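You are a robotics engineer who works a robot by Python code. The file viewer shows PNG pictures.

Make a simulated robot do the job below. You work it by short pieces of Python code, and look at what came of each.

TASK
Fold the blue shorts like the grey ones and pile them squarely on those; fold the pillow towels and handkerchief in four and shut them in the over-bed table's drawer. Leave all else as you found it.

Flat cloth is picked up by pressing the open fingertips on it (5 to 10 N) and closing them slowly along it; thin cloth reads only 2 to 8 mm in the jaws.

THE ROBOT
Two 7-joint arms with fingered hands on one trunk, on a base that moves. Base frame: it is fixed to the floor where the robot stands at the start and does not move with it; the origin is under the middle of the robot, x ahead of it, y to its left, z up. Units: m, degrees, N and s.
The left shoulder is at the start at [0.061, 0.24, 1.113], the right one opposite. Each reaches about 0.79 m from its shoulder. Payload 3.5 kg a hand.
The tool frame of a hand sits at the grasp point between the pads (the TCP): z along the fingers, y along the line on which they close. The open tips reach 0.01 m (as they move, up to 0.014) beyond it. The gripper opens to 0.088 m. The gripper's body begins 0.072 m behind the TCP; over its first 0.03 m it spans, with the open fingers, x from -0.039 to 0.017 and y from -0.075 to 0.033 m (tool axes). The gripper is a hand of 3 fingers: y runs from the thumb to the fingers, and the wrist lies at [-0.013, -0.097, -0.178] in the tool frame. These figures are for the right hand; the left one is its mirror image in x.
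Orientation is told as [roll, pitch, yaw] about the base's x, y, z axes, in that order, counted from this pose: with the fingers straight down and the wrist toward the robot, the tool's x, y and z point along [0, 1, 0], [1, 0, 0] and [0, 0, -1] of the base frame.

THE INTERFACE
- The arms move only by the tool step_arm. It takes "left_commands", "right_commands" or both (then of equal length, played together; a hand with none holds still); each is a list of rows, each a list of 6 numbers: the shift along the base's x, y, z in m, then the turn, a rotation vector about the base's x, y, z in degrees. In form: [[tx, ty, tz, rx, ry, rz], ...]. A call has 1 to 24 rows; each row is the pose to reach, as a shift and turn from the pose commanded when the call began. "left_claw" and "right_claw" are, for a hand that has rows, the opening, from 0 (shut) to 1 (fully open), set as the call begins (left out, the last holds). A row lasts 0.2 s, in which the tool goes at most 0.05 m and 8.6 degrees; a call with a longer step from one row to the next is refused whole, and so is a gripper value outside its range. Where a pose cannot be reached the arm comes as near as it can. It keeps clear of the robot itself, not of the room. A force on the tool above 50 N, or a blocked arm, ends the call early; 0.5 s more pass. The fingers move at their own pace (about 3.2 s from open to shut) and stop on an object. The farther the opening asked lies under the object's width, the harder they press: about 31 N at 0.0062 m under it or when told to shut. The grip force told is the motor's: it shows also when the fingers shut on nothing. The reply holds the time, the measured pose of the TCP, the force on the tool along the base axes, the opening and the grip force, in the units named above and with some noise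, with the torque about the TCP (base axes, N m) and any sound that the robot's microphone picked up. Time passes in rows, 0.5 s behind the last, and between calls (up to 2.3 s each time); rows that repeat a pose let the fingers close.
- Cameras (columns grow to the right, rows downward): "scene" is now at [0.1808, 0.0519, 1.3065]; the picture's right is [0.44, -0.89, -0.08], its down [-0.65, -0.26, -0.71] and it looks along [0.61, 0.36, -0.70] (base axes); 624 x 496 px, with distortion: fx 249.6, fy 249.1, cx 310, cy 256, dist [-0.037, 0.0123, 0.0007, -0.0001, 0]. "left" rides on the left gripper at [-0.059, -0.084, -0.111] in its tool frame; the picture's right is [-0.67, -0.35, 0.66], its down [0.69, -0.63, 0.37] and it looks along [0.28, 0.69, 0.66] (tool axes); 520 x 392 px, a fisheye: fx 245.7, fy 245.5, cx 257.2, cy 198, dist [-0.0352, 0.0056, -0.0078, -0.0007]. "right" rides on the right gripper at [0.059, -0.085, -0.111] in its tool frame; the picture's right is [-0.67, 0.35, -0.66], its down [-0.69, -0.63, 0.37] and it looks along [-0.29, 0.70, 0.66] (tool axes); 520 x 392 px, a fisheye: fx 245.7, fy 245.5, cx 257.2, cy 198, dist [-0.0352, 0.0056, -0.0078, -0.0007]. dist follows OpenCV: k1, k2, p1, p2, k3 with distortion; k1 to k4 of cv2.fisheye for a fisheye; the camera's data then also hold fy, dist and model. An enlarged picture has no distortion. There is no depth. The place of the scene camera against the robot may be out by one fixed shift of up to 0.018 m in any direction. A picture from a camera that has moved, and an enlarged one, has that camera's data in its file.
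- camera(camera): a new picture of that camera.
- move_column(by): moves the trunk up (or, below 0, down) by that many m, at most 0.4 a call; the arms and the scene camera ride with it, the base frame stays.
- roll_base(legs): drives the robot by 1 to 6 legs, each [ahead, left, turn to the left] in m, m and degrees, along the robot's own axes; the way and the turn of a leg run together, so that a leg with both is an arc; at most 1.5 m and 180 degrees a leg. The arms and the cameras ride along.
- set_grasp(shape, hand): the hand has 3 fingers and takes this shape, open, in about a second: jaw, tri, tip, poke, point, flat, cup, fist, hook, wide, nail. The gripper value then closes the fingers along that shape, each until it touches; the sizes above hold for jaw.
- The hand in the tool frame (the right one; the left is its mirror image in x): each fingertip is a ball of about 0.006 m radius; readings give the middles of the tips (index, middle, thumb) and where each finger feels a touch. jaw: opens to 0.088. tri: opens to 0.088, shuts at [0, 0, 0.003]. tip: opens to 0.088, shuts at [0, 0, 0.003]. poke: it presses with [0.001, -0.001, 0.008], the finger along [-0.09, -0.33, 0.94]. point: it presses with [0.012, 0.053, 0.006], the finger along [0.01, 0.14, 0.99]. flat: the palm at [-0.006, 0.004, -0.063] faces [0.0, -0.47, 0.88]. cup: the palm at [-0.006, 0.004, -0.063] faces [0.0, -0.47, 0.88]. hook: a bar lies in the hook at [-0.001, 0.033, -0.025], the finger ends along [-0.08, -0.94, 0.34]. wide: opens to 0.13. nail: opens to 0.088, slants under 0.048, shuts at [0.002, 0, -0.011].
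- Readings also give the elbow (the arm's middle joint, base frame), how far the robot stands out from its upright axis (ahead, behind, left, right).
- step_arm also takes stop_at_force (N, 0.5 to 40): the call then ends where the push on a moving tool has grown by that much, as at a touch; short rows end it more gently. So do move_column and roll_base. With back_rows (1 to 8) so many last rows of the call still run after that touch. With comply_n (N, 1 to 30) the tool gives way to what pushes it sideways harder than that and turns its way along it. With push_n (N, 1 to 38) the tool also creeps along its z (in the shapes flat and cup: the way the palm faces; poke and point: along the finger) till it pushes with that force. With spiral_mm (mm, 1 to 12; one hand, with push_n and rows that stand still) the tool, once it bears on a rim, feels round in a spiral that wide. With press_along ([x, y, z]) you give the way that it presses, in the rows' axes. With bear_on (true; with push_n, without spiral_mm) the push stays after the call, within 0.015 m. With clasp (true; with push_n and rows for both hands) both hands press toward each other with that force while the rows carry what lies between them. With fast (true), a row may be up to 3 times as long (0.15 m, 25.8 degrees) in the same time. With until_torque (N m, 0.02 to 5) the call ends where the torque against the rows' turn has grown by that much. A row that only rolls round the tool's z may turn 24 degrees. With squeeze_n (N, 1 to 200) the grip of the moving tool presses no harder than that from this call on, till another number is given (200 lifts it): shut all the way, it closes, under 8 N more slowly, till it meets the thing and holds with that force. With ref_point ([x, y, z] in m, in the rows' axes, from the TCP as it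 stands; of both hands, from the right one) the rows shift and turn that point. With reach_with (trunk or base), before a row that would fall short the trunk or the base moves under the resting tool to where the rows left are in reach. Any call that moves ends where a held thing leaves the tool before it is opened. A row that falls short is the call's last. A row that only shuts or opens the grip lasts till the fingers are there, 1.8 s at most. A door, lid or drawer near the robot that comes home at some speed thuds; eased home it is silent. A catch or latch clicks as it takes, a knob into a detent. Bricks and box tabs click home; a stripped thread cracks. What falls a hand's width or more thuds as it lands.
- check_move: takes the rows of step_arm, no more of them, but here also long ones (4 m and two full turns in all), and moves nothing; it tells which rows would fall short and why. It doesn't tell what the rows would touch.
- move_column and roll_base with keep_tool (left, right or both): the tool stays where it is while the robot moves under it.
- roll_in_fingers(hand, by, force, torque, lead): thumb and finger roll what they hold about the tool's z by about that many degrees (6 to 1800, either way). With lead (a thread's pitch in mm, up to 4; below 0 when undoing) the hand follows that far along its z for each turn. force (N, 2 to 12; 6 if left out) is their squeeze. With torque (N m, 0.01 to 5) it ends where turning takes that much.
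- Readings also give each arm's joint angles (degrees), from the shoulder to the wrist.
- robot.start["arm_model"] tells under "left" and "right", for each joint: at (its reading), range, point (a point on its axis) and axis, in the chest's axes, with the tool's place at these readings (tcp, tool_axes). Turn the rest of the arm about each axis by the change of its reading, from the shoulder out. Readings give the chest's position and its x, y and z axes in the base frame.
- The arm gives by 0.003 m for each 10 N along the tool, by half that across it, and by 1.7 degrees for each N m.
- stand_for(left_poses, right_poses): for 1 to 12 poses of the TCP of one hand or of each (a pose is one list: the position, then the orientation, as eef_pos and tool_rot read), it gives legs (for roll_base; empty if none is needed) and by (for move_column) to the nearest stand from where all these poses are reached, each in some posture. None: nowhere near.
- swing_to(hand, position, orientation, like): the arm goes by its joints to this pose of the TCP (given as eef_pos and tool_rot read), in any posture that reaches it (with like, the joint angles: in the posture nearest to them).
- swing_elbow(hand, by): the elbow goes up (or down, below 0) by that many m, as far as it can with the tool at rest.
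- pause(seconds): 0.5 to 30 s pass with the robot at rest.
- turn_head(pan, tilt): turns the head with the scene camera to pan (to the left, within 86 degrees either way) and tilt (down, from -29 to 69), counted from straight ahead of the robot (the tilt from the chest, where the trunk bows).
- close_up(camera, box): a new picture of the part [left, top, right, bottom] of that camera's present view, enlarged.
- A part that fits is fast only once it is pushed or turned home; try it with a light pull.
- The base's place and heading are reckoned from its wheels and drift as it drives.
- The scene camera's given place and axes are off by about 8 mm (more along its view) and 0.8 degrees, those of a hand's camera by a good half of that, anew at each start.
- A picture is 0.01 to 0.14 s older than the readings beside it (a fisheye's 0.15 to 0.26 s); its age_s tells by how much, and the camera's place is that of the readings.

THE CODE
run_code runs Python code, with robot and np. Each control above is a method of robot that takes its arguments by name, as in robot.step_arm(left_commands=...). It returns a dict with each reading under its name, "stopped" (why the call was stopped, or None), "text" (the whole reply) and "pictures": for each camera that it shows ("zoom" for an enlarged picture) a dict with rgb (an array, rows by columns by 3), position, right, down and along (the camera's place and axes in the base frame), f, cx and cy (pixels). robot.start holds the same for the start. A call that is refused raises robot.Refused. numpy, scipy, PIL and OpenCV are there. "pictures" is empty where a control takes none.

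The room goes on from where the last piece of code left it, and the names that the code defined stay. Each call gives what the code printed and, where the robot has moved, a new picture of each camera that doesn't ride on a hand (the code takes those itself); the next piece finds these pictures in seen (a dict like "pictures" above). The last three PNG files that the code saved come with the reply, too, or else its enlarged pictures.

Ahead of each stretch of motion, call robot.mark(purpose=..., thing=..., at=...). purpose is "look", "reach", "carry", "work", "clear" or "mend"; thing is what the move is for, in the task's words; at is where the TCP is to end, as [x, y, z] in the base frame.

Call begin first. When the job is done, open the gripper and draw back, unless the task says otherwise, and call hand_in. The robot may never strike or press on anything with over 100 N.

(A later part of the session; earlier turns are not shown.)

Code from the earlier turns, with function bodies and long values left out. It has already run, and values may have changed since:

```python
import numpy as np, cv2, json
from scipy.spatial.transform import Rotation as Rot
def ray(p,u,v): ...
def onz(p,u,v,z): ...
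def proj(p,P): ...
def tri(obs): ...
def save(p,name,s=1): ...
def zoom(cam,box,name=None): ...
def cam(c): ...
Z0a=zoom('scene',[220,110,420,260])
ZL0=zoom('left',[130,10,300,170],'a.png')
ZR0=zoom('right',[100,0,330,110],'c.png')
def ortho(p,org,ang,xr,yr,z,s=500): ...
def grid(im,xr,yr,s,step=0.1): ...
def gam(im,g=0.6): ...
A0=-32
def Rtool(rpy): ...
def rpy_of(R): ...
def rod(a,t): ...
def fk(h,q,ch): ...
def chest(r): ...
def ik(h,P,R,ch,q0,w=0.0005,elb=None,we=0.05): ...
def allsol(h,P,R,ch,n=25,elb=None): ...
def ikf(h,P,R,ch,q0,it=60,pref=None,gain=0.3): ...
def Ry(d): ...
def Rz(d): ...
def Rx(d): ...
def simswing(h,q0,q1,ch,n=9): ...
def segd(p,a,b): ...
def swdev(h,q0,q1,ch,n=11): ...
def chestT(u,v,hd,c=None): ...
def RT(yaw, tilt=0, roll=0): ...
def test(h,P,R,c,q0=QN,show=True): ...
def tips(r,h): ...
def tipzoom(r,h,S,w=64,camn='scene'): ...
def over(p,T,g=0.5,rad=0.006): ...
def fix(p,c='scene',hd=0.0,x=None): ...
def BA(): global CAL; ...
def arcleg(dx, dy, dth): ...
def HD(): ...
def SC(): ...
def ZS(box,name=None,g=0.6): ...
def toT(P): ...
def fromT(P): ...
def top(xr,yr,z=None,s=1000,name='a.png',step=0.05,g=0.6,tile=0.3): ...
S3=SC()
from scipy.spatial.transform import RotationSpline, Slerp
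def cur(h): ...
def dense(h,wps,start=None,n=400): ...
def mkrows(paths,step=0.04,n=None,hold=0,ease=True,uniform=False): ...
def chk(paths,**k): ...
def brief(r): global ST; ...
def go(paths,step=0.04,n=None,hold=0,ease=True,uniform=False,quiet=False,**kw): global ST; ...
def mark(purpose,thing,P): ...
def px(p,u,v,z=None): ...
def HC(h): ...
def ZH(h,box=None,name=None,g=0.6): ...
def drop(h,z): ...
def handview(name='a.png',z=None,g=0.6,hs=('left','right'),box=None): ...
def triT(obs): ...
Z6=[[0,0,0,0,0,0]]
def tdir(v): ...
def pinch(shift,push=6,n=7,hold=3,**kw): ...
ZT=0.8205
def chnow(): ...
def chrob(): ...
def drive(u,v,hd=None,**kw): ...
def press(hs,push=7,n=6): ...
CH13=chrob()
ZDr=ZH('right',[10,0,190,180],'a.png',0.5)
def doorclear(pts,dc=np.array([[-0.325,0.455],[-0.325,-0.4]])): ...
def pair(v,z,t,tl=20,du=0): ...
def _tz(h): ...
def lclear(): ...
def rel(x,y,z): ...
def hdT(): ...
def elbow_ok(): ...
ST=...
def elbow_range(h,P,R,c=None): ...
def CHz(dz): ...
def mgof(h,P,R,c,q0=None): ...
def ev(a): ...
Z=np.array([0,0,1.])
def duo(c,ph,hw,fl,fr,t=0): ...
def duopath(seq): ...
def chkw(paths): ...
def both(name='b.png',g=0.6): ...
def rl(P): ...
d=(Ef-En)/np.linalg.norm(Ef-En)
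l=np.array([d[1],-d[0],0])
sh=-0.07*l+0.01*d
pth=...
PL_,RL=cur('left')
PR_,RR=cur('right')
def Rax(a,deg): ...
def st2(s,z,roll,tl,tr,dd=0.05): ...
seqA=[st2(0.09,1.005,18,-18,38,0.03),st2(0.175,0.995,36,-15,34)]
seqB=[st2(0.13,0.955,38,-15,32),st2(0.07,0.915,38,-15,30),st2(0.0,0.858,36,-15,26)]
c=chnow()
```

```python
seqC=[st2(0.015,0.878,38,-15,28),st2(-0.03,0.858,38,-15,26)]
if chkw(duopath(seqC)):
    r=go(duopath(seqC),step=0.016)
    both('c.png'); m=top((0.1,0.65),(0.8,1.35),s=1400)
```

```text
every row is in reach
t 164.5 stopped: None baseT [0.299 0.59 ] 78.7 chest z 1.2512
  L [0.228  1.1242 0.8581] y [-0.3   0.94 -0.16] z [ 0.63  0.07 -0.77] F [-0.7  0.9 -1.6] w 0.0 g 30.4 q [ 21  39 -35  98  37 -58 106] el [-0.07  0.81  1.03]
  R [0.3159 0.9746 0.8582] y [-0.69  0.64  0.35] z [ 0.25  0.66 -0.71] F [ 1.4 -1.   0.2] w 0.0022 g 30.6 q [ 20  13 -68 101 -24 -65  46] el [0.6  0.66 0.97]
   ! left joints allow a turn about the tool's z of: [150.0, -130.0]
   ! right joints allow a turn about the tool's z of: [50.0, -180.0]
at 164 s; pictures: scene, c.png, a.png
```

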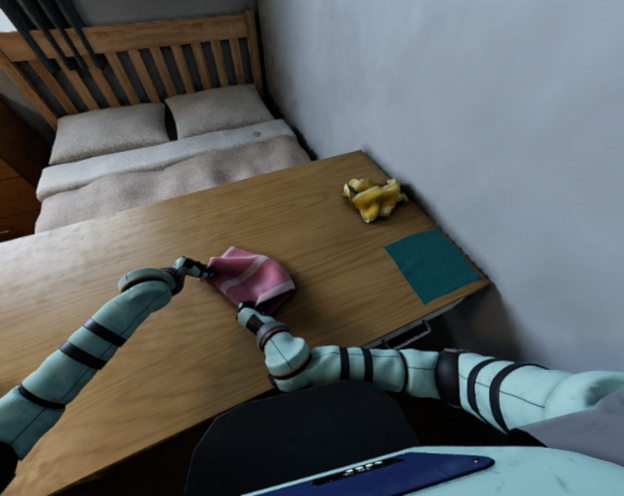

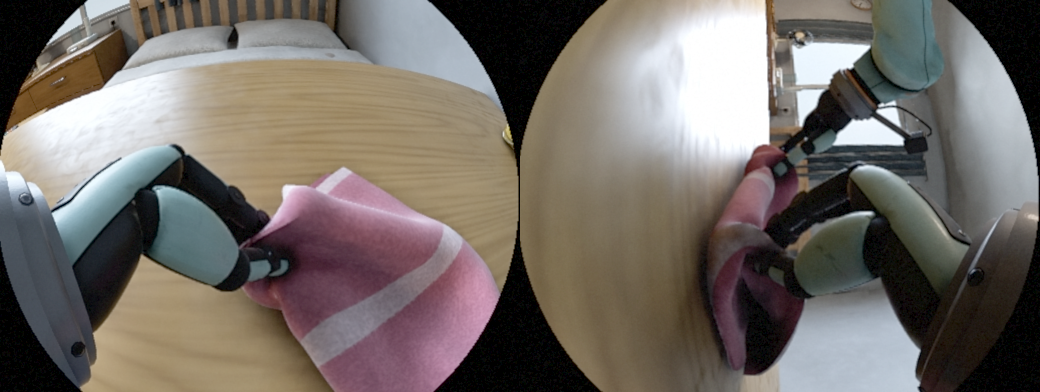

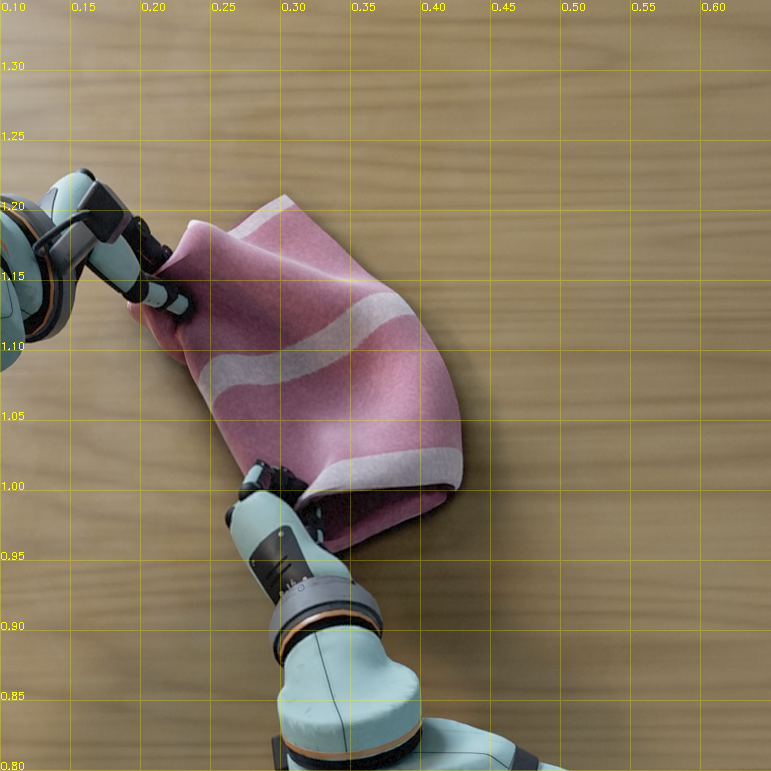

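```python
PL_,RL=cur('left'); PR_,RR=cur('right')
mark('clear','pink pillow towel',PR_+[0.06,-0.04,0.09])
pth={'left':[(PL_+0.001*d-0.003*Z,None),(PL_+0.008*d-0.004*Z,None),(PL_+0.035*d-0.005*l,None),(PL_+0.06*d-0.012*l+0.03*Z,None),(PL_+0.06*d-0.04*l+0.085*Z,Rax(d,-20)@RT(112,-8))],
     'right':[(PR_-0.001*d-0.002*Z,None),(PR_-0.006*d-0.003*Z,None),(PR_-0.03*d+0.002*Z,None),(PR_-0.052*d+0.005*l+0.03*Z,Rax(d,-30)@RT(121,24)),(PR_-0.06*d+0.05*l+0.09*Z,Rax(d,-15)@RT(121,15))]}
if chkw(pth):
    r=go(pth,n=14,uniform=True,ease=False,left_claw=0.3,right_claw=0.3)
    both('c.png'); m=top((0.1,0.65),(0.8,1.35),s=1400)
```

```text
every row is in reach
t 167.7 stopped: None baseT [0.299 0.59 ] 78.7 chest z 1.2512
  L [0.1631 1.1551 0.9423] y [-0.33  0.94 -0.07] z [ 0.34  0.05 -0.94] F [-0.4  0.2 -2.1] w 0.0275 g 0.0 q [ 34  51 -37 104  55 -85 110] el [-0.1   0.87  1.1 ]
  R [0.3898 0.9489 0.9483] y [-0.56  0.79  0.25] z [ 0.08  0.35 -0.93] F [ 0.7 -1.8 -1. ] w 0.0275 g 0.1 q [ 19  23 -48 129  26 -87  41] el [0.65 0.66 0.98]
   ! left joints allow a turn about the tool's z of: [50.0, -50.0]
   ! right joints allow a turn about the tool's z of: [60.0, -290.0]
at 168 s; pictures: scene, c.png, a.png
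```

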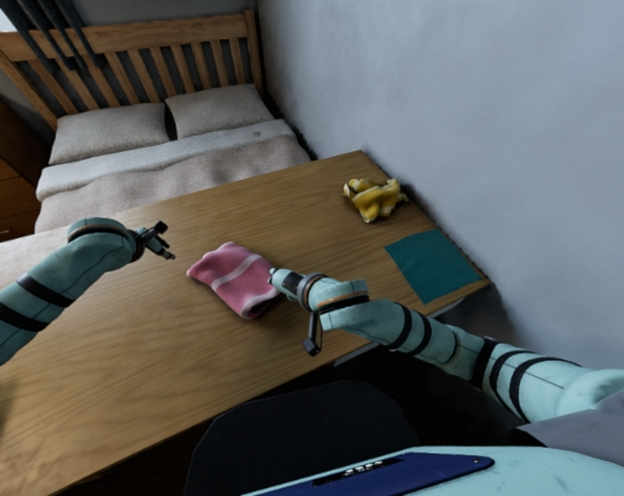

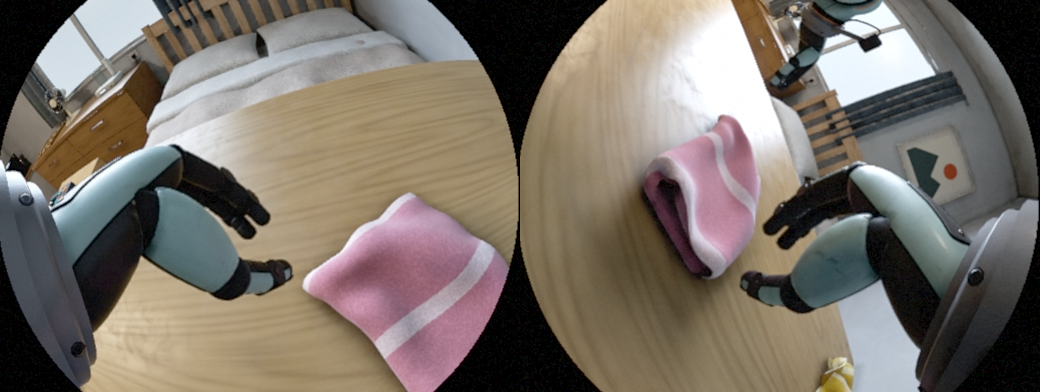

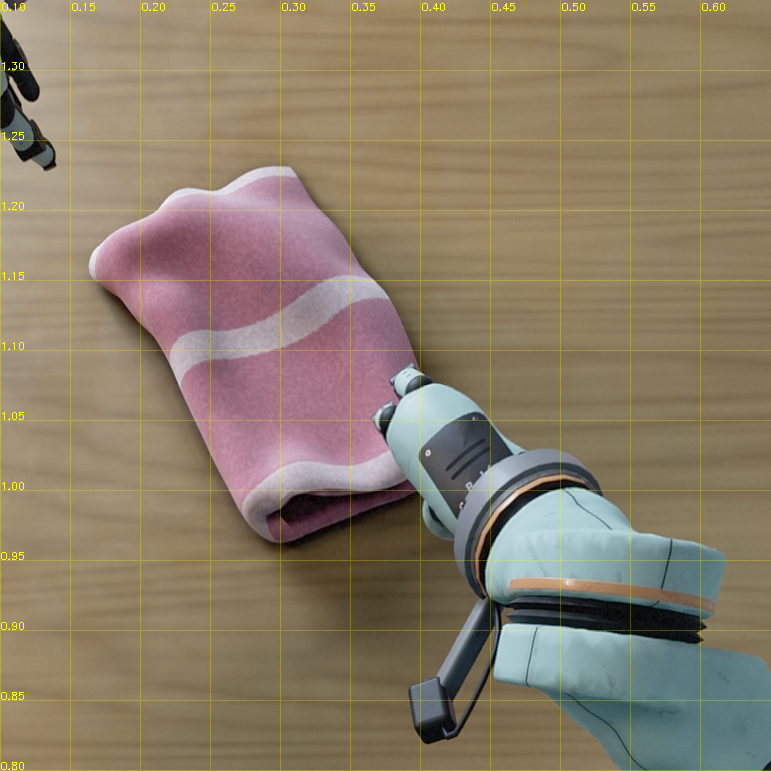

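```python
Pa=ZH('right',[100,100,280,290],'a.png',0.5); Pb=ZS([180,228,300,328],'b.png',0.5); Pc=ZH('left',[290,170,510,390],'c.png',0.5)
```

```text
at 168 s; pictures: a.png, b.png, c.png
```

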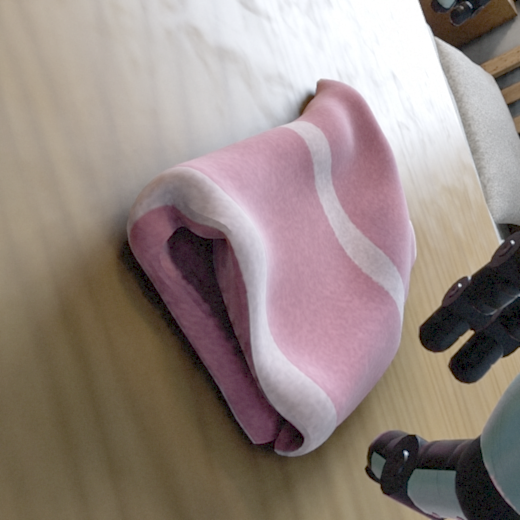

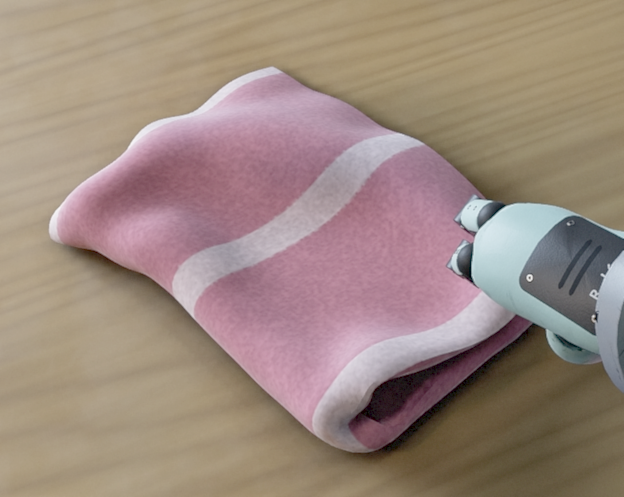

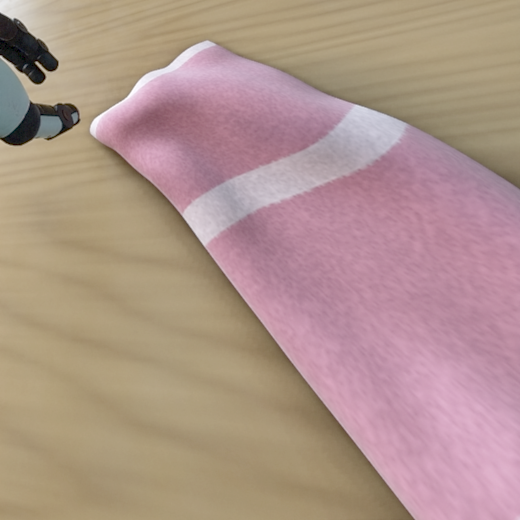

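```python
z0,zl,zr=fix(Z0a),fix(ZL0,'left'),fix(ZR0,'right')
for nm,ob in {'barL':[(z0,391,343),(zl,406,340),(zr,269,257)],'barR':[(z0,471,309),(zl,412,277),(zr,345,299)],'mountL':[(z0,378,337),(zl,390,351),(zr,254,235)],'mountR':[(z0,459,299),(zl,396,287),(zr,340,287)],'dTL':[(z0,273,339),(zr,97,38)],'dTR':[(z0,543,225),(zr,421,291)]}.items(): print(nm,triT(ob))
Pd=ZS([320,270,500,385],'a.png',0.45)
save(gam(ZDr['rgb'],0.4),'b.png')
for uv in ((258,310),(232,358),(205,420),(190,455),(183,468)):
    o,dd=ray(ZDr,*uv); o=toT(o); dd=Rz(-A0)@dd
    print(uv,[(o+dd*(u-o[0])/dd[0]).round(3) for u in (0.15,0.2,0.3)])
```

```text
barL (array([0.6305, 0.7867, 0.7305]), array([0.0028, 0.0018, 0.0019]))
barR (array([0.753 , 0.779 , 0.7364]), array([0.0011, 0.0009, 0.0004]))
mountL (array([0.6207, 0.8081, 0.7339]), array([0.0016, 0.0014, 0.0015]))
mountR (array([0.7616, 0.8114, 0.7334]), array([0.0008, 0.0016, 0.0017]))
dTL (array([0.4689, 0.8079, 0.7944]), array([0.0007, 0.0007]))
dTR (array([0.9065, 0.8153, 0.7918]), array([0.0007, 0.0007]))
(258, 310) [array([0.15 , 0.769, 1.001]), array([0.2  , 0.813, 1.026]), array([0.3  , 0.902, 1.075])]
(232, 358) [array([0.15 , 0.765, 0.942]), array([0.2  , 0.81 , 0.977]), array([0.3  , 0.901, 1.047])]
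(205, 420) [array([0.15 , 0.765, 0.857]), array([0.2  , 0.811, 0.907]), array([0.3  , 0.901, 1.006])]
(190, 455) [array([0.15 , 0.766, 0.801]), array([0.2  , 0.811, 0.86 ]), array([0.3  , 0.901, 0.979])]
(183, 468) [array([0.15 , 0.765, 0.777]), array([0.2 , 0.81, 0.84]), array([0.3  , 0.9  , 0.967])]
at 168 s; pictures: a.png, b.png
```

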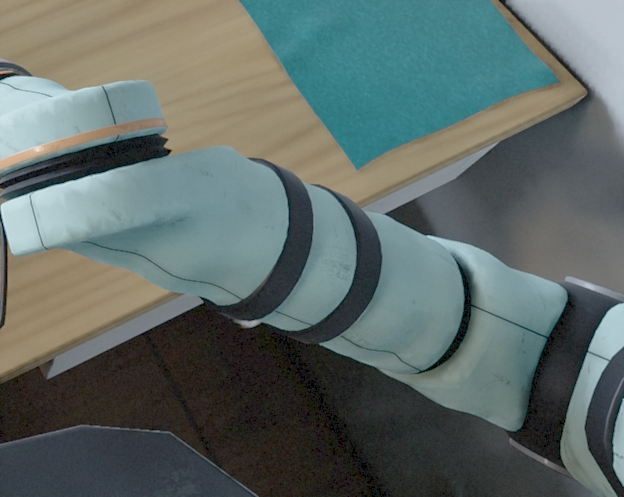

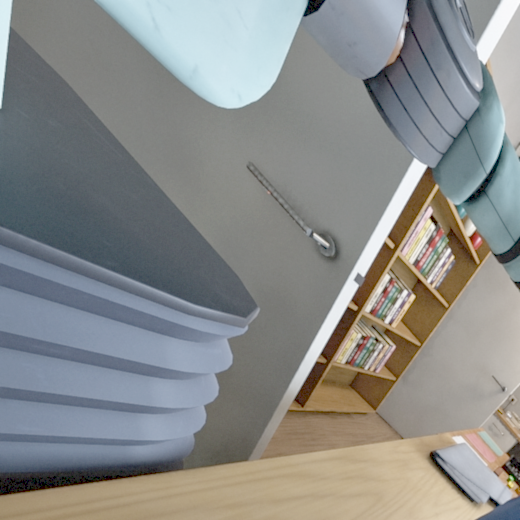

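```python
def torob(p,b):
    R=Rz(-b[2]); q=dict(p); q['position']=R@(np.array(p['position'])-np.array([b[0],b[1],0]))
    for k in ('right','down','along'): q[k]=R@np.array(p[k])
    return q
Sn=SC(); a=torob(S3,[0.2817,0.4425,46.7]); b=torob(Sn,ST['robot x, y, heading'])
save(np.vstack([gam(S3['rgb'],0.4)[370:,150:500],gam(Sn['rgb'],0.4)[350:,150:500]]),'a.png',3)
for z in (0.3,0.45,0.6):
    print(z,[onz(a,*uv,z)[:2].round(3) for uv in ((225,448),(253,421),(285,417),(395,432),(420,445))])
    print('  ',[onz(b,*uv,z)[:2].round(3) for uv in ((197,445),(216,417),(248,400),(340,380),(371,382),(405,412))])
```

```text
0.3 [array([0.084, 0.311]), array([0.169, 0.241]), array([0.196, 0.137]), array([ 0.206, -0.226]), array([ 0.182, -0.304])]
   [array([0.145, 0.383]), array([0.22 , 0.315]), array([0.254, 0.191]), array([ 0.251, -0.186]), array([ 0.217, -0.309]), array([ 0.087, -0.404])]
0.45 [array([0.099, 0.268]), array([0.171, 0.209]), array([0.194, 0.121]), array([ 0.202, -0.188]), array([ 0.182, -0.253])]
   [array([0.141, 0.33 ]), array([0.206, 0.271]), array([0.235, 0.164]), array([ 0.232, -0.163]), array([ 0.203, -0.27 ]), array([ 0.09 , -0.352])]
0.6 [array([0.114, 0.226]), array([0.173, 0.177]), array([0.192, 0.105]), array([ 0.199, -0.149]), array([ 0.182, -0.203])]
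   [array([0.136, 0.278]), array([0.191, 0.228]), array([0.216, 0.137]), array([ 0.213, -0.14 ]), array([ 0.189, -0.23 ]), array([ 0.093, -0.3  ])]
at 168 s; pictures: a.png
```

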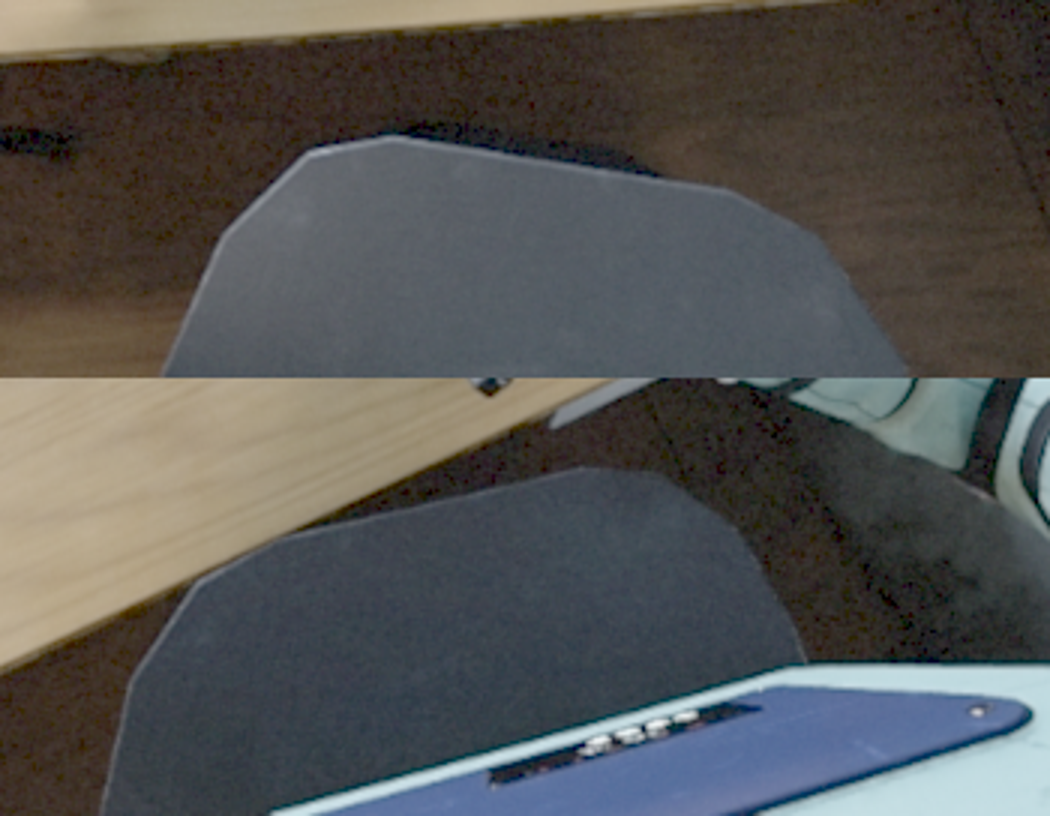

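```python
print('drawer BL now',px(Pd,49,379,0.683),'BR',px(Pd,499,143,0.683),'table NR',px(Pd,585,93,ZT-0.002))
def cupclear(pts):
    best=9
    for a,b in ((pts[1],pts[3]),(pts[3],pts[5])):
        for s in np.linspace(0,1,8):
            p=a+(b-a)*s; best=min(best,np.hypot(max(0.55-p[0],0),max(p[1]-0.22,0)),0.955-p[0])
    return round(best,3)
for st in ((0.23,0.585,85),(0.23,0.585,70)):
  c=chestT(*st,c=CH13); print(st)
  for nm,R in (('70/45',RT(70,45)),('80/35',RT(80,35)),('60/60',RT(60,60)),('palm up',RT(45,80)@Rz(180))):
    q=np.array([30,50,-40,90,40,-60,40.]) if nm!='palm up' else np.array([30,50,-40,90,-40,-60,-30.])
    for v in (0.767,0.62,0.46):
        print(nm,end=''); q,e_,a,pts=test('right',[0.65,v,0.734],R,c,q); print('      clear',cupclear(pts))
```

```text
drawer BL now [0.4643 0.8008 0.683 ] BR [0.9654 0.8217 0.683 ] table NR [0.9507 0.8061 0.8185]
(0.23, 0.585, 85)
70/45  right [0.65  0.767 0.734] err 0.000 0.0 mg 23 [-34   0  17  83 -28  41  16] el [0.46 0.43 0.99]
      clear 0.226
70/45  right [0.65  0.62  0.734] err 0.000 0.0 mg 19 [-47   5  16  74 -27  64   8] el [0.46 0.37 1.04]
      clear 0.17
70/45  right [0.65  0.46  0.734] err 0.000 0.0 mg 18 [-47   9  22  42 -42 104  -5] el [0.49 0.36 1.04]
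      clear 0.053
80/35  right [0.65  0.767 0.734] err 0.000 0.0 mg 29 [-36   8  15  89 -47  31  43] el [0.49 0.41 1.  ]
      clear 0.197
80/35  right [0.65  0.62  0.734] err 0.000 0.0 mg 18 [-48   3  25  82 -53  58  31] el [0.46 0.36 1.04]
      clear 0.168
80/35  right [0.65  0.46  0.734] err 0.000 0.0 mg 18 [-47   3  44  55 -73  98  12] el [0.46 0.36 1.04]
      clear 0.059
60/60  right [0.65  0.767 0.734] err 0.020 9.1 mg 1 [-26  33 -36  75 -81 -86 170] el [0.6  0.45 1.01]
      clear 0.228
60/60  right [0.65  0.62  0.734] err 0.053 24.1 mg 1 [-46  38 -35  79 -81 -92 170] el [0.6  0.36 1.08]
      clear 0.145
60/60  right [0.65  0.46  0.734] err 0.080 42.6 mg 1 [-61  40 -34  75 -81 -96 170] el [0.59 0.32 1.15]
      clear 0.058
palm up  right [0.65  0.767 0.734] err 0.000 0.0 mg 38 [-14  50 -52 105  -8 -79 -41] el [0.68 0.51 1.05]
      clear 0.271
palm up  right [0.65  0.62  0.734] err 0.000 0.0 mg 38 [-23  57 -67 106 -23 -85 -16] el [0.7  0.47 1.09]
      clear 0.245
palm up  right [0.65  0.46  0.734] err 0.000 0.0 mg 36 [-29  55 -86  90 -32 -97  13] el [0.68 0.43 1.09]
      clear 0.139
(0.23, 0.585, 70)
70/45  right [0.65  0.767 0.734] err 0.000 0.0 mg 28 [-24   5   8  81 -36  35  23] el [0.45 0.41 0.97]
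      clear 0.212
70/45  right [0.65  0.62  0.734] err 0.000 0.0 mg 27 [-39  11  10  79 -32  54  16] el [0.45 0.33 1.01]
      clear 0.15
70/45  right [0.65  0.46  0.734] err 0.000 0.0 mg 21 [-44  15  18  58 -43  87   7] el [0.45 0.3  1.04]
      clear 0.053
80/35  right [0.65  0.767 0.734] err 0.000 0.0 mg 41 [-24  22  -5  87 -32  21  38] el [0.53 0.38 0.99]
      clear 0.16
80/35  right [0.65  0.62  0.734] err 0.000 0.0 mg 25 [-41  23   3  86 -34  42  28] el [0.49 0.31 1.04]
      clear 0.102
80/35  right [0.65  0.46  0.734] err 0.000 0.0 mg 17 [-48  21  14  67 -46  76  16] el [0.47 0.28 1.06]
      clear 0.059
60/60  right [0.65  0.767 0.734] err 0.000 0.0 mg 24 [-19   1   8  65 -19  61  -9] el [0.44 0.44 0.96]
      clear 0.245
60/60  right [0.65  0.62  0.734] err 0.000 0.0 mg 33 [-33  12   1  63 -14  78 -13] el [0.46 0.36 1.  ]
      clear 0.165
60/60  right [0.65  0.46  0.734] err 0.000 0.0 mg 31 [-35  18   1  37 -26 115 -20] el [0.48 0.34 1.01]
      clear 0.058
palm up  right [0.65  0.767 0.734] err 0.000 0.0 mg 43 [  0  45 -57 101  -5 -73 -56] el [0.65 0.46 1.02]
      clear 0.241
palm up  right [0.65  0.62  0.734] err 0.000 0.0 mg 37 [-15  57 -63 107 -23 -72 -38] el [0.67 0.38 1.07]
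      clear 0.161
palm up  right [0.65  0.46  0.734] err 0.000 0.0 mg 42 [-24  63 -78  98 -41 -79  -7] el [0.67 0.34 1.11]
      clear 0.125
at 168 s; pictures: none, as the robot has not moved
```

```python
mark('reach','drawer handle',[0.67,0.772,0.734])
r=drive(0.232,0.585,85)
RH=RT(50,80)@Rz(180); zH=RH[:,2]; HB=np.array([0.672,0.772,0.734])
c=chnow(); q0=np.array(ST['right_joint angles'],float)
pre=HB-0.065*zH
q1,*_=test('right',pre,RH,c,np.array([-14,50,-52,105,-8,-79,-41.]))
for s in (0.25,0.5,0.75):
    p,R,pts,_=fk('right',q0*(1-s)+q1*s,c); print(p,pts[3])
P0,R0=cur('right'); sl=Slerp([0,1],Rot.from_matrix([R0,RH])); print(np.degrees(Rot.from_matrix(RH@R0.T).magnitude()))
Rm=[fk('right',q0*(1-s)+q1*s,c)[1] for s in (0.33,0.66)]
pth={'right':[([0.50,0.84,0.94],Rm[0]),([0.60,0.72,0.87],Rm[1]),(pre,RH)]}
q=q0
for P,R in pth['right']: q,*_=test('right',P,R,c,q)
chkw(pth)
```

```text
t 169.3 stopped: None baseT [0.234 0.586] 84.9 chest z 1.2512
  L [0.033  1.1314 0.9422] y [-0.44  0.9  -0.07] z [ 0.34  0.09 -0.94] F [-0.7  0.3  0. ] w 0.0275 g 0.1 q [ 34  51 -37 104  55 -85 110] el [-0.19  0.82  1.1 ]
  R [0.2812 0.951  0.9481] y [-0.64  0.73  0.25] z [ 0.04  0.36 -0.93] F [ 0.2 -0.6 -0.2] w 0.0275 g 0.0 q [ 19  23 -48 129  26 -87  40] el [0.58 0.69 0.98]
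  right [0.6309 0.723  0.7453] err 0.000 0.0 mg 33 [-17  54 -60 110 -14 -81 -35] el [0.7  0.49 1.07]
[0.3783 0.9244 0.8602] [0.6139 0.6367 0.9858]
[0.4744 0.872  0.796 ] [0.6466 0.584  1.001 ]
[0.5606 0.8019 0.7592] [0.6742 0.5352 1.0281]
120.71144715102503
  right [0.5  0.84 0.94] err 0.037 0.8 mg 1 [-26 -22  -1 142  29 -89 -71] el [0.35 0.5  0.99]
  right [0.6  0.72 0.87] err 0.000 0.0 mg 2 [-54  22  -9 142   4 -55 -72] el [0.53 0.33 1.09]
  right [0.6309 0.723  0.7453] err 0.000 0.0 mg 29 [-36  36 -30 109 -27 -59 -67] el [0.61 0.4  1.05]
right hand would fall short: row 1, 2, 3 (row 1: joint 4 at its end (1 is at the shoulder); short by 0.106 m and 16.0 degrees; another posture of the arm reaches the last pose; with reach_with the robot looks for a place from which the rows are in reach)
at 169 s; pictures: scene
```

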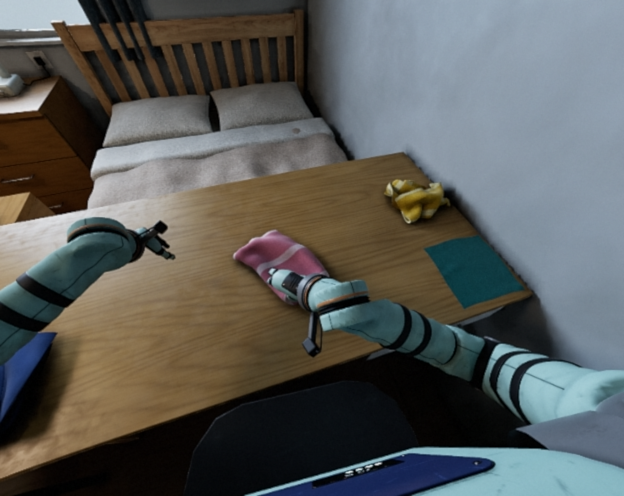

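```python
def Rq(s): return fk('right',q0*(1-s)+q1*s,c)[1]
for cand in ([([0.50,0.95,0.91],Rq(0.25)),([0.68,0.84,0.885],Rq(0.45)),([0.69,0.735,0.82],Rq(0.7)),(pre,RH)],
             [([0.50,0.92,0.91],RT(85,10)),([0.67,0.78,0.875],RT(30,5,25)),([0.68,0.725,0.79],RT(10,0,50)),(pre,RH)],
             [([0.47,0.92,0.91],Rq(0.15)),([0.64,0.78,0.875],Rq(0.3)),([0.67,0.725,0.79],Rq(0.6)),(pre,RH)]):
    q=q0
    for P,R in cand:
        q,e_,a,pts=test('right',P,R,c,q); print('     y',R[:,1].round(2),'z',R[:,2].round(2),cupclear(pts))
    try: chk({'right':cand})
    except Exception as ex: print(ex)
```

```text
right [0.5  0.95 0.91] err 0.000 0.0 mg 13 [ 11  54 -37 131  34 -73  16] el [0.71 0.63 1.07]
     y [-0.75  0.65 -0.09] z [ 0.43  0.39 -0.81] 0.242
  right [0.68  0.84  0.885] err 0.000 0.0 mg 13 [-19  86 -28 130  11 -45  10] el [0.77 0.54 1.22]
     y [-0.74  0.53 -0.42] z [ 0.66  0.43 -0.62] 0.183
  right [0.69  0.735 0.82 ] err 0.000 0.0 mg 17 [-21  79 -51 126 -13 -64   4] el [0.76 0.51 1.18]
     y [-0.56  0.26 -0.79] z [ 0.76  0.54 -0.36] 0.195
  right [0.6309 0.723  0.7453] err 0.000 0.0 mg 33 [-11  57 -67 110 -11 -86 -29] el [0.71 0.52 1.07]
     y [-0.11 -0.13 -0.98] z [ 0.63  0.75 -0.17] 0.248
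every row is in reach
  right [0.5  0.92 0.91] err 0.000 0.0 mg 9 [ -8  33 -18 135  27 -84  59] el [0.63 0.55 0.99]
     y [0.09 0.98 0.17] z [ 0.02  0.17 -0.98] 0.326
  right [0.67  0.78  0.875] err 0.000 0.0 mg 10 [-42  16  14 134  22 -57  77] el [0.53 0.38 1.03]
     y [0.88 0.47 0.08] z [-0.14  0.41 -0.9 ] 0.159
  right [0.68  0.725 0.79 ] err 0.000 0.0 mg 18 [-47   5  14 109  13  -7  75] el [0.46 0.36 1.04]
     y [0.98 0.17 0.  ] z [-0.13  0.75 -0.64] 0.167
  right [0.6309 0.723  0.7453] err 0.002 1.0 mg 1 [-41 -22  19 108  21 -25 170] el [0.35 0.43 1.02]
     y [-0.11 -0.13 -0.98] z [ 0.63  0.75 -0.17] 0.295
too long
  right [0.47 0.92 0.91] err 0.000 0.0 mg 8 [  3  52 -34 135  30 -68  20] el [0.7  0.59 1.05]
     y [-0.72  0.69  0.06] z [ 0.29  0.38 -0.88] 0.252
  right [0.64  0.78  0.875] err 0.000 0.0 mg 9 [-39  83 -19 134 -11 -34  32] el [0.76 0.48 1.23]
     y [-0.76  0.63 -0.17] z [ 0.5   0.4  -0.77] 0.194
  right [0.67  0.725 0.79 ] err 0.000 0.0 mg 21 [-21  75 -54 122 -21 -58  17] el [0.75 0.5  1.16]
     y [-0.65  0.38 -0.66] z [ 0.74  0.49 -0.46] 0.203
  right [0.6309 0.723  0.7453] err 0.000 0.0 mg 33 [ -9  57 -70 110 -10 -87 -27] el [0.71 0.53 1.07]
     y [-0.11 -0.13 -0.98] z [ 0.63  0.75 -0.17] 0.245
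every row is in reach
at 169 s; pictures: scene
```

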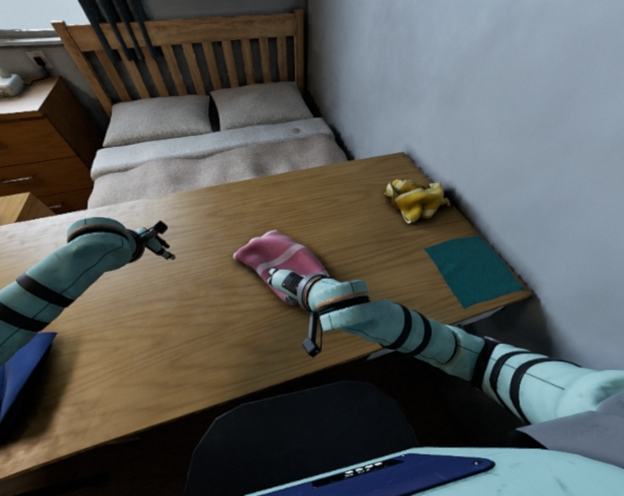

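```python
cand=[([0.47,0.92,0.92],Rq(0.15)),([0.64,0.77,0.878],Rq(0.3)),([0.66,0.72,0.79],Rq(0.6)),(pre,RH)]
if chk({'right':cand}):
    r=go({'right':cand},right_claw=0.45)
    Hh=ZH('right',[120,100,380,360],'a.png',0.4); Pd=ZS([340,280,540,420],'b.png',0.4); Pk=ZS([215,215,345,320],'c.png',0.5)
```

```text
every row is in reach
t 174.4 stopped: None baseT [0.234 0.586] 84.9 chest z 1.2521
  L [0.0364 1.1314 0.9427] y [-0.44  0.9  -0.07] z [ 0.34  0.09 -0.94] F [-1.6  0.4 -0.4] w 0.0275 g 0.0 q [ 34  51 -37 104  55 -84 110] el [-0.19  0.82  1.1 ]
  R [0.6339 0.7225 0.7447] y [-0.11 -0.13 -0.99] z [ 0.63  0.75 -0.17] F [ 0.4 -1.6  0.5] w 0.038 g 0.0 q [-18  54 -58 110 -16 -80 -37] el [0.69 0.49 1.07]
   ! right joints allow a turn about the tool's z of: [140.0, -70.0]
at 174 s; pictures: scene, a.png, b.png, c.png
```

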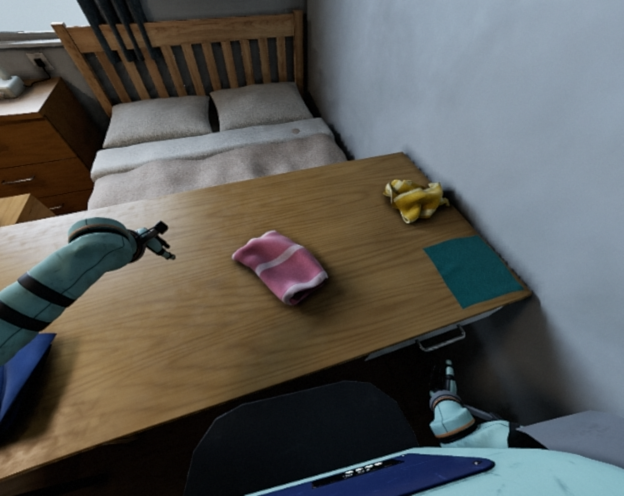

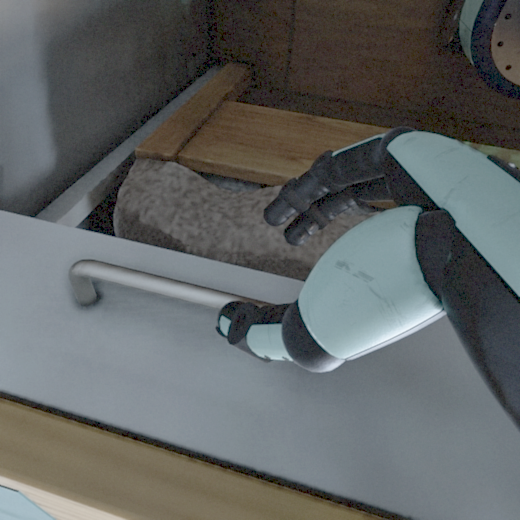

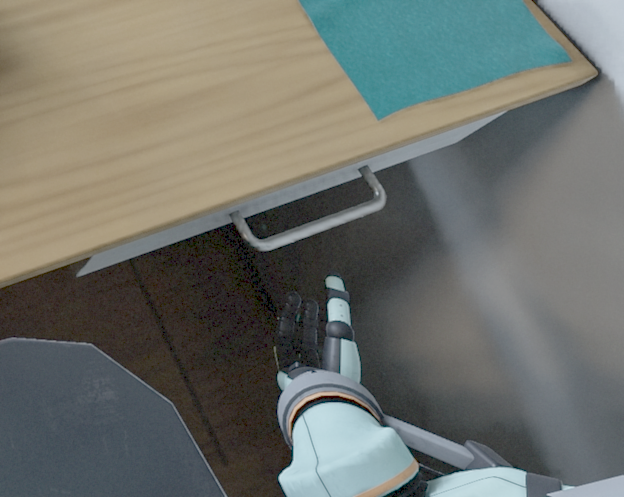

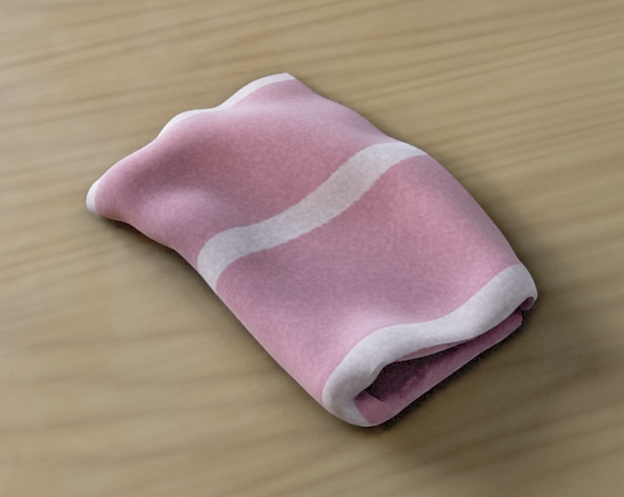

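```python
print(triT([(Hh,83,270),(Pd,381,203)]),triT([(Hh,86,297),(Pd,365,172)]))
print(px(Pd,261,246,0.734),px(Pd,320,225,0.734),px(Pd,381,203,0.734),px(Hh,200,296,0.734),px(Hh,110,272,0.734))
a,b=px(Pd,0,281,ZT),px(Pd,590,70,ZT); print(a,b,np.degrees(np.arctan2(*(b-a)[1::-1])))
```

```text
(array([0.7359, 0.7719, 0.7439]), array([0.0036, 0.0036])) (array([0.7417, 0.8009, 0.7423]), array([0.0031, 0.0031]))
[0.6188 0.7705 0.734 ] [0.6808 0.7713 0.734 ] [0.7472 0.7724 0.734 ] [0.6692 0.7786 0.734 ] [0.7237 0.7802 0.734 ]
[0.3682 0.7949 0.8205] [0.9467 0.8104 0.8205] 1.5361121875925208
at 174 s; pictures: none, as the robot has not moved
```

```python
G=np.array([0.681,0.779,0.737])
r=go({'right':[(G,RH)]},step=0.018,quiet=True)
r=robot.step_arm(right_commands=Z6*2,right_claw=0.0); brief(r); print(ST['right_fingertips'])
Hh=ZH('right',[150,130,350,330],'a.png',0.4)
```

```text
t 178.8 stopped: None baseT [0.235 0.586] 84.9 chest z 1.2521
  L [0.0365 1.1322 0.9425] y [-0.44  0.9  -0.07] z [ 0.34  0.09 -0.94] F [-2.6  0.5 -0.2] w 0.0275 g 0.1 q [ 34  51 -37 104  55 -84 110] el [-0.19  0.81  1.1 ]
  R [0.6808 0.7819 0.738 ] y [-0.12 -0.13 -0.98] z [ 0.63  0.75 -0.17] F [3.2 3.8 1.7] w 0.001 g 27.2 q [-11  57 -55 104 -10 -71 -41] el [0.71 0.53 1.07]
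   ! left_mean force: [-1.19, 1.29, -0.32]
   ! right_mean force: [0.7, -1.93, -0.55]
   ! right_touch: [[0.0052, 0.0073, -0.0022], -, [0.0015, 0.0006, -0.0035]]
   ! right joints allow a turn about the tool's z of: [140.0, -240.0]
[[0.0034, 0.008, 0.0018], [-0.0091, -0.002, 0.0002], [0.0008, 0.0, 0.0007]]
at 179 s; pictures: scene, a.png
```

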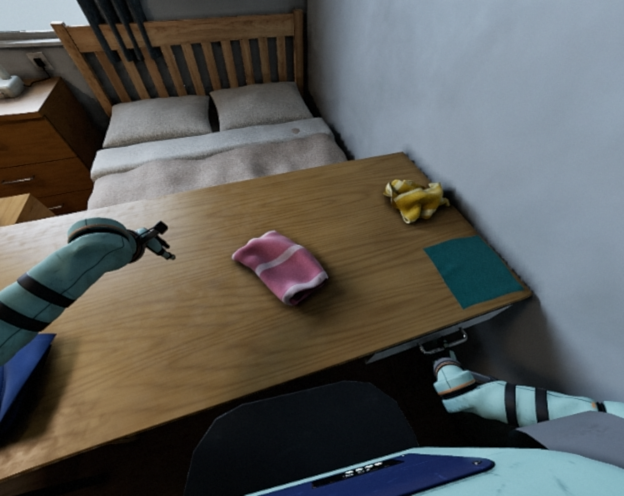

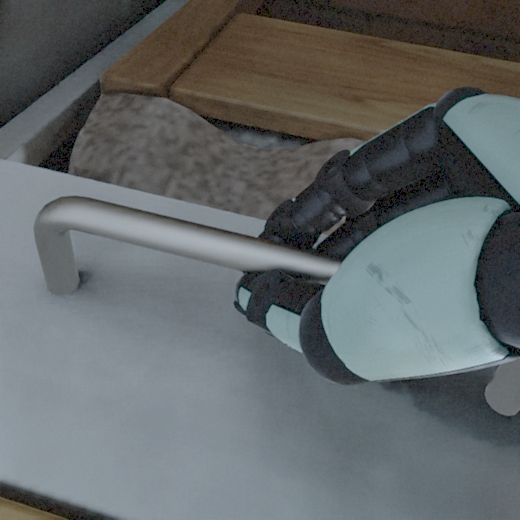

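```python
dn=np.array([0.026,-1,0]); dn/=np.linalg.norm(dn)
G=cur('right')[0]; G0=G.copy()
mark('work','drawer: pull open',G+0.3*dn)
r=go({'right':[(G+0.12*dn,None)]},n=8,ease=False,stop_at_force=22,comply_n=10)
print(ST['right_fingertips'])
Pd=ZS([340,280,560,460],'b.png',0.4)
```

```text
t 184.5 stopped: None baseT [0.234 0.586] 84.9 chest z 1.2521
  L [0.0362 1.1314 0.9427] y [-0.44  0.9  -0.07] z [ 0.34  0.09 -0.94] F [-1.  -0.1 -1.3] w 0.0275 g 0.1 q [ 34  51 -37 104  55 -84 110] el [-0.19  0.81  1.1 ]
  R [0.6827 0.6589 0.738 ] y [-0.12 -0.13 -0.98] z [ 0.63  0.75 -0.18] F [-0.2 -0.6  0.5] w 0.0 g 31.3 q [-26  60 -57 106 -27 -71 -27] el [0.71 0.46 1.1 ]
   ! right_touch: [[0.0068, 0.0104, -0.0126], -, [0.0009, 0.0019, -0.018]]
   ! right joints allow a turn about the tool's z of: [130.0, -240.0]
[[0.0053, 0.0048, 0.0009], [-0.0078, -0.008, -0.003], [-0.0009, 0.0061, -0.0032]]
at 184 s; pictures: scene, b.png
```

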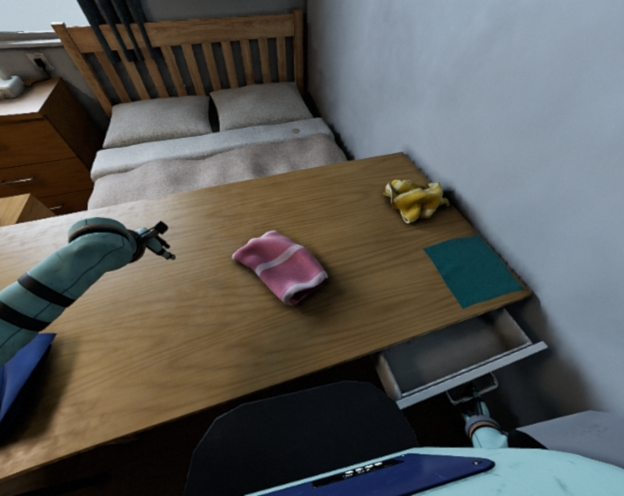

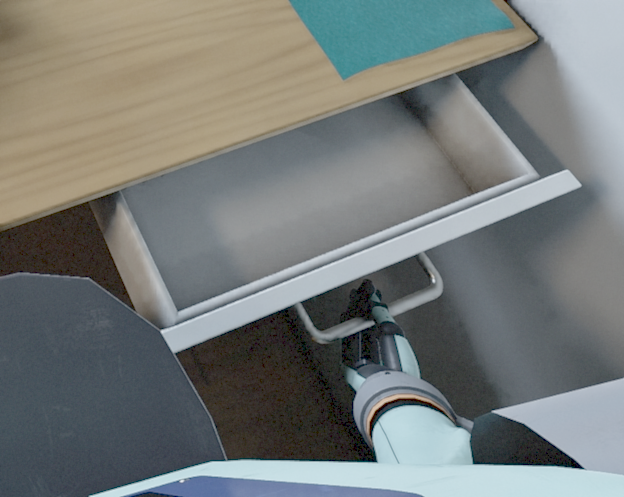

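```python
G=cur('right')[0]
if chkw({'right':[(G+0.1*dn,None),(G+0.21*dn,None)]}):
    r=go({'right':[(G+0.21*dn,None)]},n=14,ease=False,stop_at_force=9,comply_n=10)
    print(G0-cur('right')[0])
```

```text
every row is in reach
t 191.8 stopped: stopped in row 12 (right hand): the force on the tool changed by as much as was asked; the commanded pose now lies on the row's line, as far along as the tool got baseT [0.235 0.586] 84.9 chest z 1.2521
  L [0.0367 1.1305 0.9433] y [-0.44  0.9  -0.07] z [ 0.33  0.09 -0.94] F [-2.9  0.8 -1.6] w 0.0275 g 0.1 q [ 34  51 -37 104  55 -84 110] el [-0.19  0.82  1.1 ]
  R [0.687  0.5013 0.7382] y [-0.12 -0.12 -0.99] z [ 0.63  0.75 -0.17] F [-1.6  2.2  0.3] w 0.0 g 30.9 q [-42  58 -61  93 -51 -74  -3] el [0.69 0.4  1.13]
   ! right_touch: [[0.0071, 0.0108, -0.0123], -, [0.0004, 0.0022, -0.0185]]
   ! right joints allow a turn about the tool's z of: [90.0, -130.0]
   ! stopped in row 12 (right hand): the force on the tool changed by as much as was asked; the commanded pose now lies on the row's line, as far along as the tool got
[-0.0062  0.2805 -0.0002]
at 192 s; pictures: scene
```

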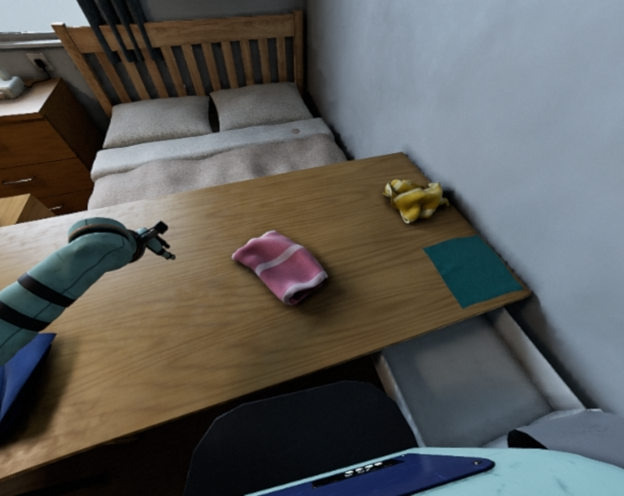

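```python
print('panel',[px(Pd,*uv,0.793).round(3) for uv in ((163,331),(177,352),(568,170),(581,185))])
for z in (0.76,0.775,0.79): print('rim',z,[px(Pd,*uv,z).round(3) for uv in ((179,313),(528,176),(123,191),(453,76))])
for z in (0.69,0.70,0.71): print('floor',z,[px(Pd,*uv,z).round(3) for uv in ((472,191),(402,96))])
Pe=ZS([360,290,600,470],'a.png',0.45)
Hh=ZH('right',[60,150,400,392],'b.png',0.4)
m=top((0.1,0.55),(0.85,1.3),z=ZT+0.025,s=1600,name='c.png')
```

```text
panel [array([0.466, 0.684, 0.793]), array([0.47 , 0.667, 0.793]), array([0.899, 0.691, 0.793]), array([0.9  , 0.677, 0.793])]
rim 0.76 [array([0.497, 0.692, 0.76 ]), array([0.889, 0.698, 0.76 ]), array([0.497, 0.8  , 0.76 ]), array([0.895, 0.807, 0.76 ])]
rim 0.775 [array([0.492, 0.692, 0.775]), array([0.875, 0.698, 0.775]), array([0.491, 0.798, 0.775]), array([0.88 , 0.804, 0.775])]
rim 0.79 [array([0.486, 0.692, 0.79 ]), array([0.861, 0.698, 0.79 ]), array([0.486, 0.795, 0.79 ]), array([0.866, 0.802, 0.79 ])]
floor 0.69 [array([0.884, 0.704, 0.69 ]), array([0.885, 0.816, 0.69 ])]
floor 0.7 [array([0.876, 0.704, 0.7  ]), array([0.876, 0.814, 0.7  ])]
floor 0.71 [array([0.867, 0.703, 0.71 ]), array([0.868, 0.812, 0.71 ])]
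at 192 s; pictures: a.png, b.png, c.png
```

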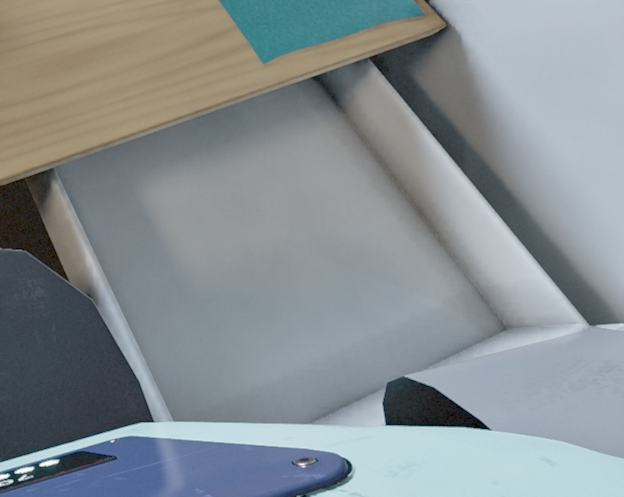

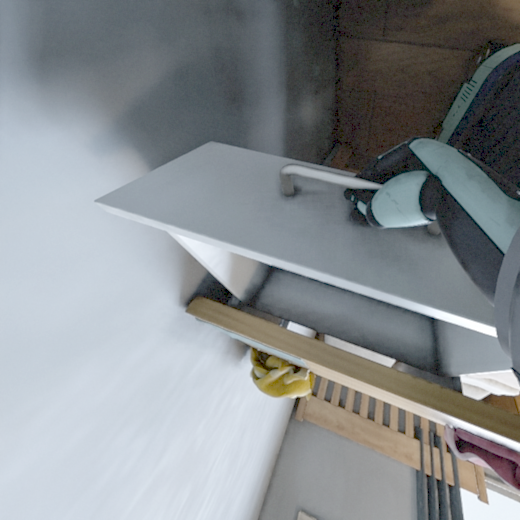

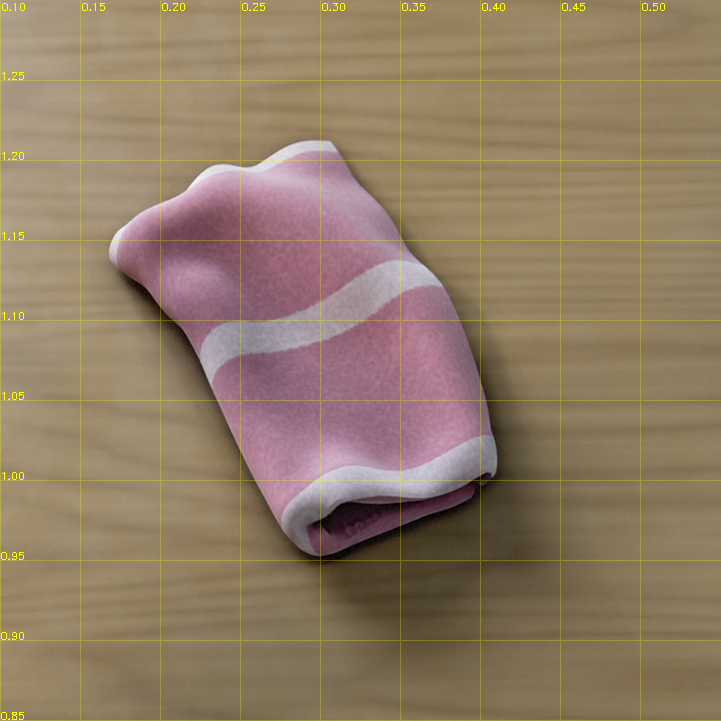

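```python
print('back wall',px(Hh,272,268,0.70),px(Hh,438,318,0.70))
c=chnow(); G=cur('right')[0]
EP=np.array([0.345,0.972,0]); fp=112; dP=ev(fp)
GP=EP+0.018*dP; RP=RT(fp,9)
cand=[(G-0.036*zH,RH),([0.672,0.47,0.81],Rq(0.78)),([0.69,0.56,0.875],Rq(0.42)),([0.62,0.78,0.905],Rq(0.2)),([0.43,0.93,0.915],RT(116,12)),(GP+0.895*Z,RP)]
q=np.array(ST['right_joint angles'],float)
for P,R in cand:
    q,e_,a,pts=test('right',P,R,c,q); print('     clear',cupclear(pts),elbow_range('right',P,R))
chkw({'right':cand})
```

```text
back wall [0.874  0.8762 0.7   ] [0.4746 0.8539 0.7   ]
  right [0.6642 0.4742 0.7445] err 0.000 0.0 mg 36 [-30  59 -84  94 -37 -93   8] el [0.7  0.43 1.11]
     clear 0.141 (np.float64(0.459), array([0.33, 0.31, 0.96]), array([0.7 , 0.63, 1.16]))
  right [0.672 0.47  0.81 ] err 0.000 0.0 mg 33 [-28  73 -93 110 -41 -98  41] el [0.74 0.46 1.16]
     clear 0.139 (np.float64(0.4), array([0.32, 0.29, 0.96]), array([0.74, 0.65, 1.23]))
  right [0.69  0.56  0.875] err 0.000 0.0 mg 16 [-21 100 -92 128 -61 -78  88] el [0.78 0.53 1.28]
     clear 0.179 (np.float64(0.324), array([0.37, 0.29, 0.96]), array([0.78, 0.73, 1.32]))
  right [0.62  0.78  0.905] err 0.000 0.0 mg 3 [ -8 104 -58 140 -36 -41  83] el [0.78 0.57 1.3 ]
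     clear 0.176 (np.float64(0.26), array([0.36, 0.37, 0.98]), array([0.77, 0.88, 1.32]))
  right [0.43  0.93  0.915] err 0.000 0.0 mg 11 [ 21  63 -53 132  29 -57  66] el [0.74 0.66 1.11]
     clear 0.217 (np.float64(0.296), array([0.23, 0.55, 0.96]), array([0.74, 0.88, 1.35]))
  right [0.3383 0.9887 0.895 ] err 0.000 0.0 mg 27 [ 32  38 -56 117  33 -74  70] el [0.65 0.74 1.04]
     clear 0.309 (np.float64(0.36), array([0.21, 0.6 , 0.96]), array([0.66, 0.89, 1.34]))
every row is in reach
at 192 s; pictures: scene
```

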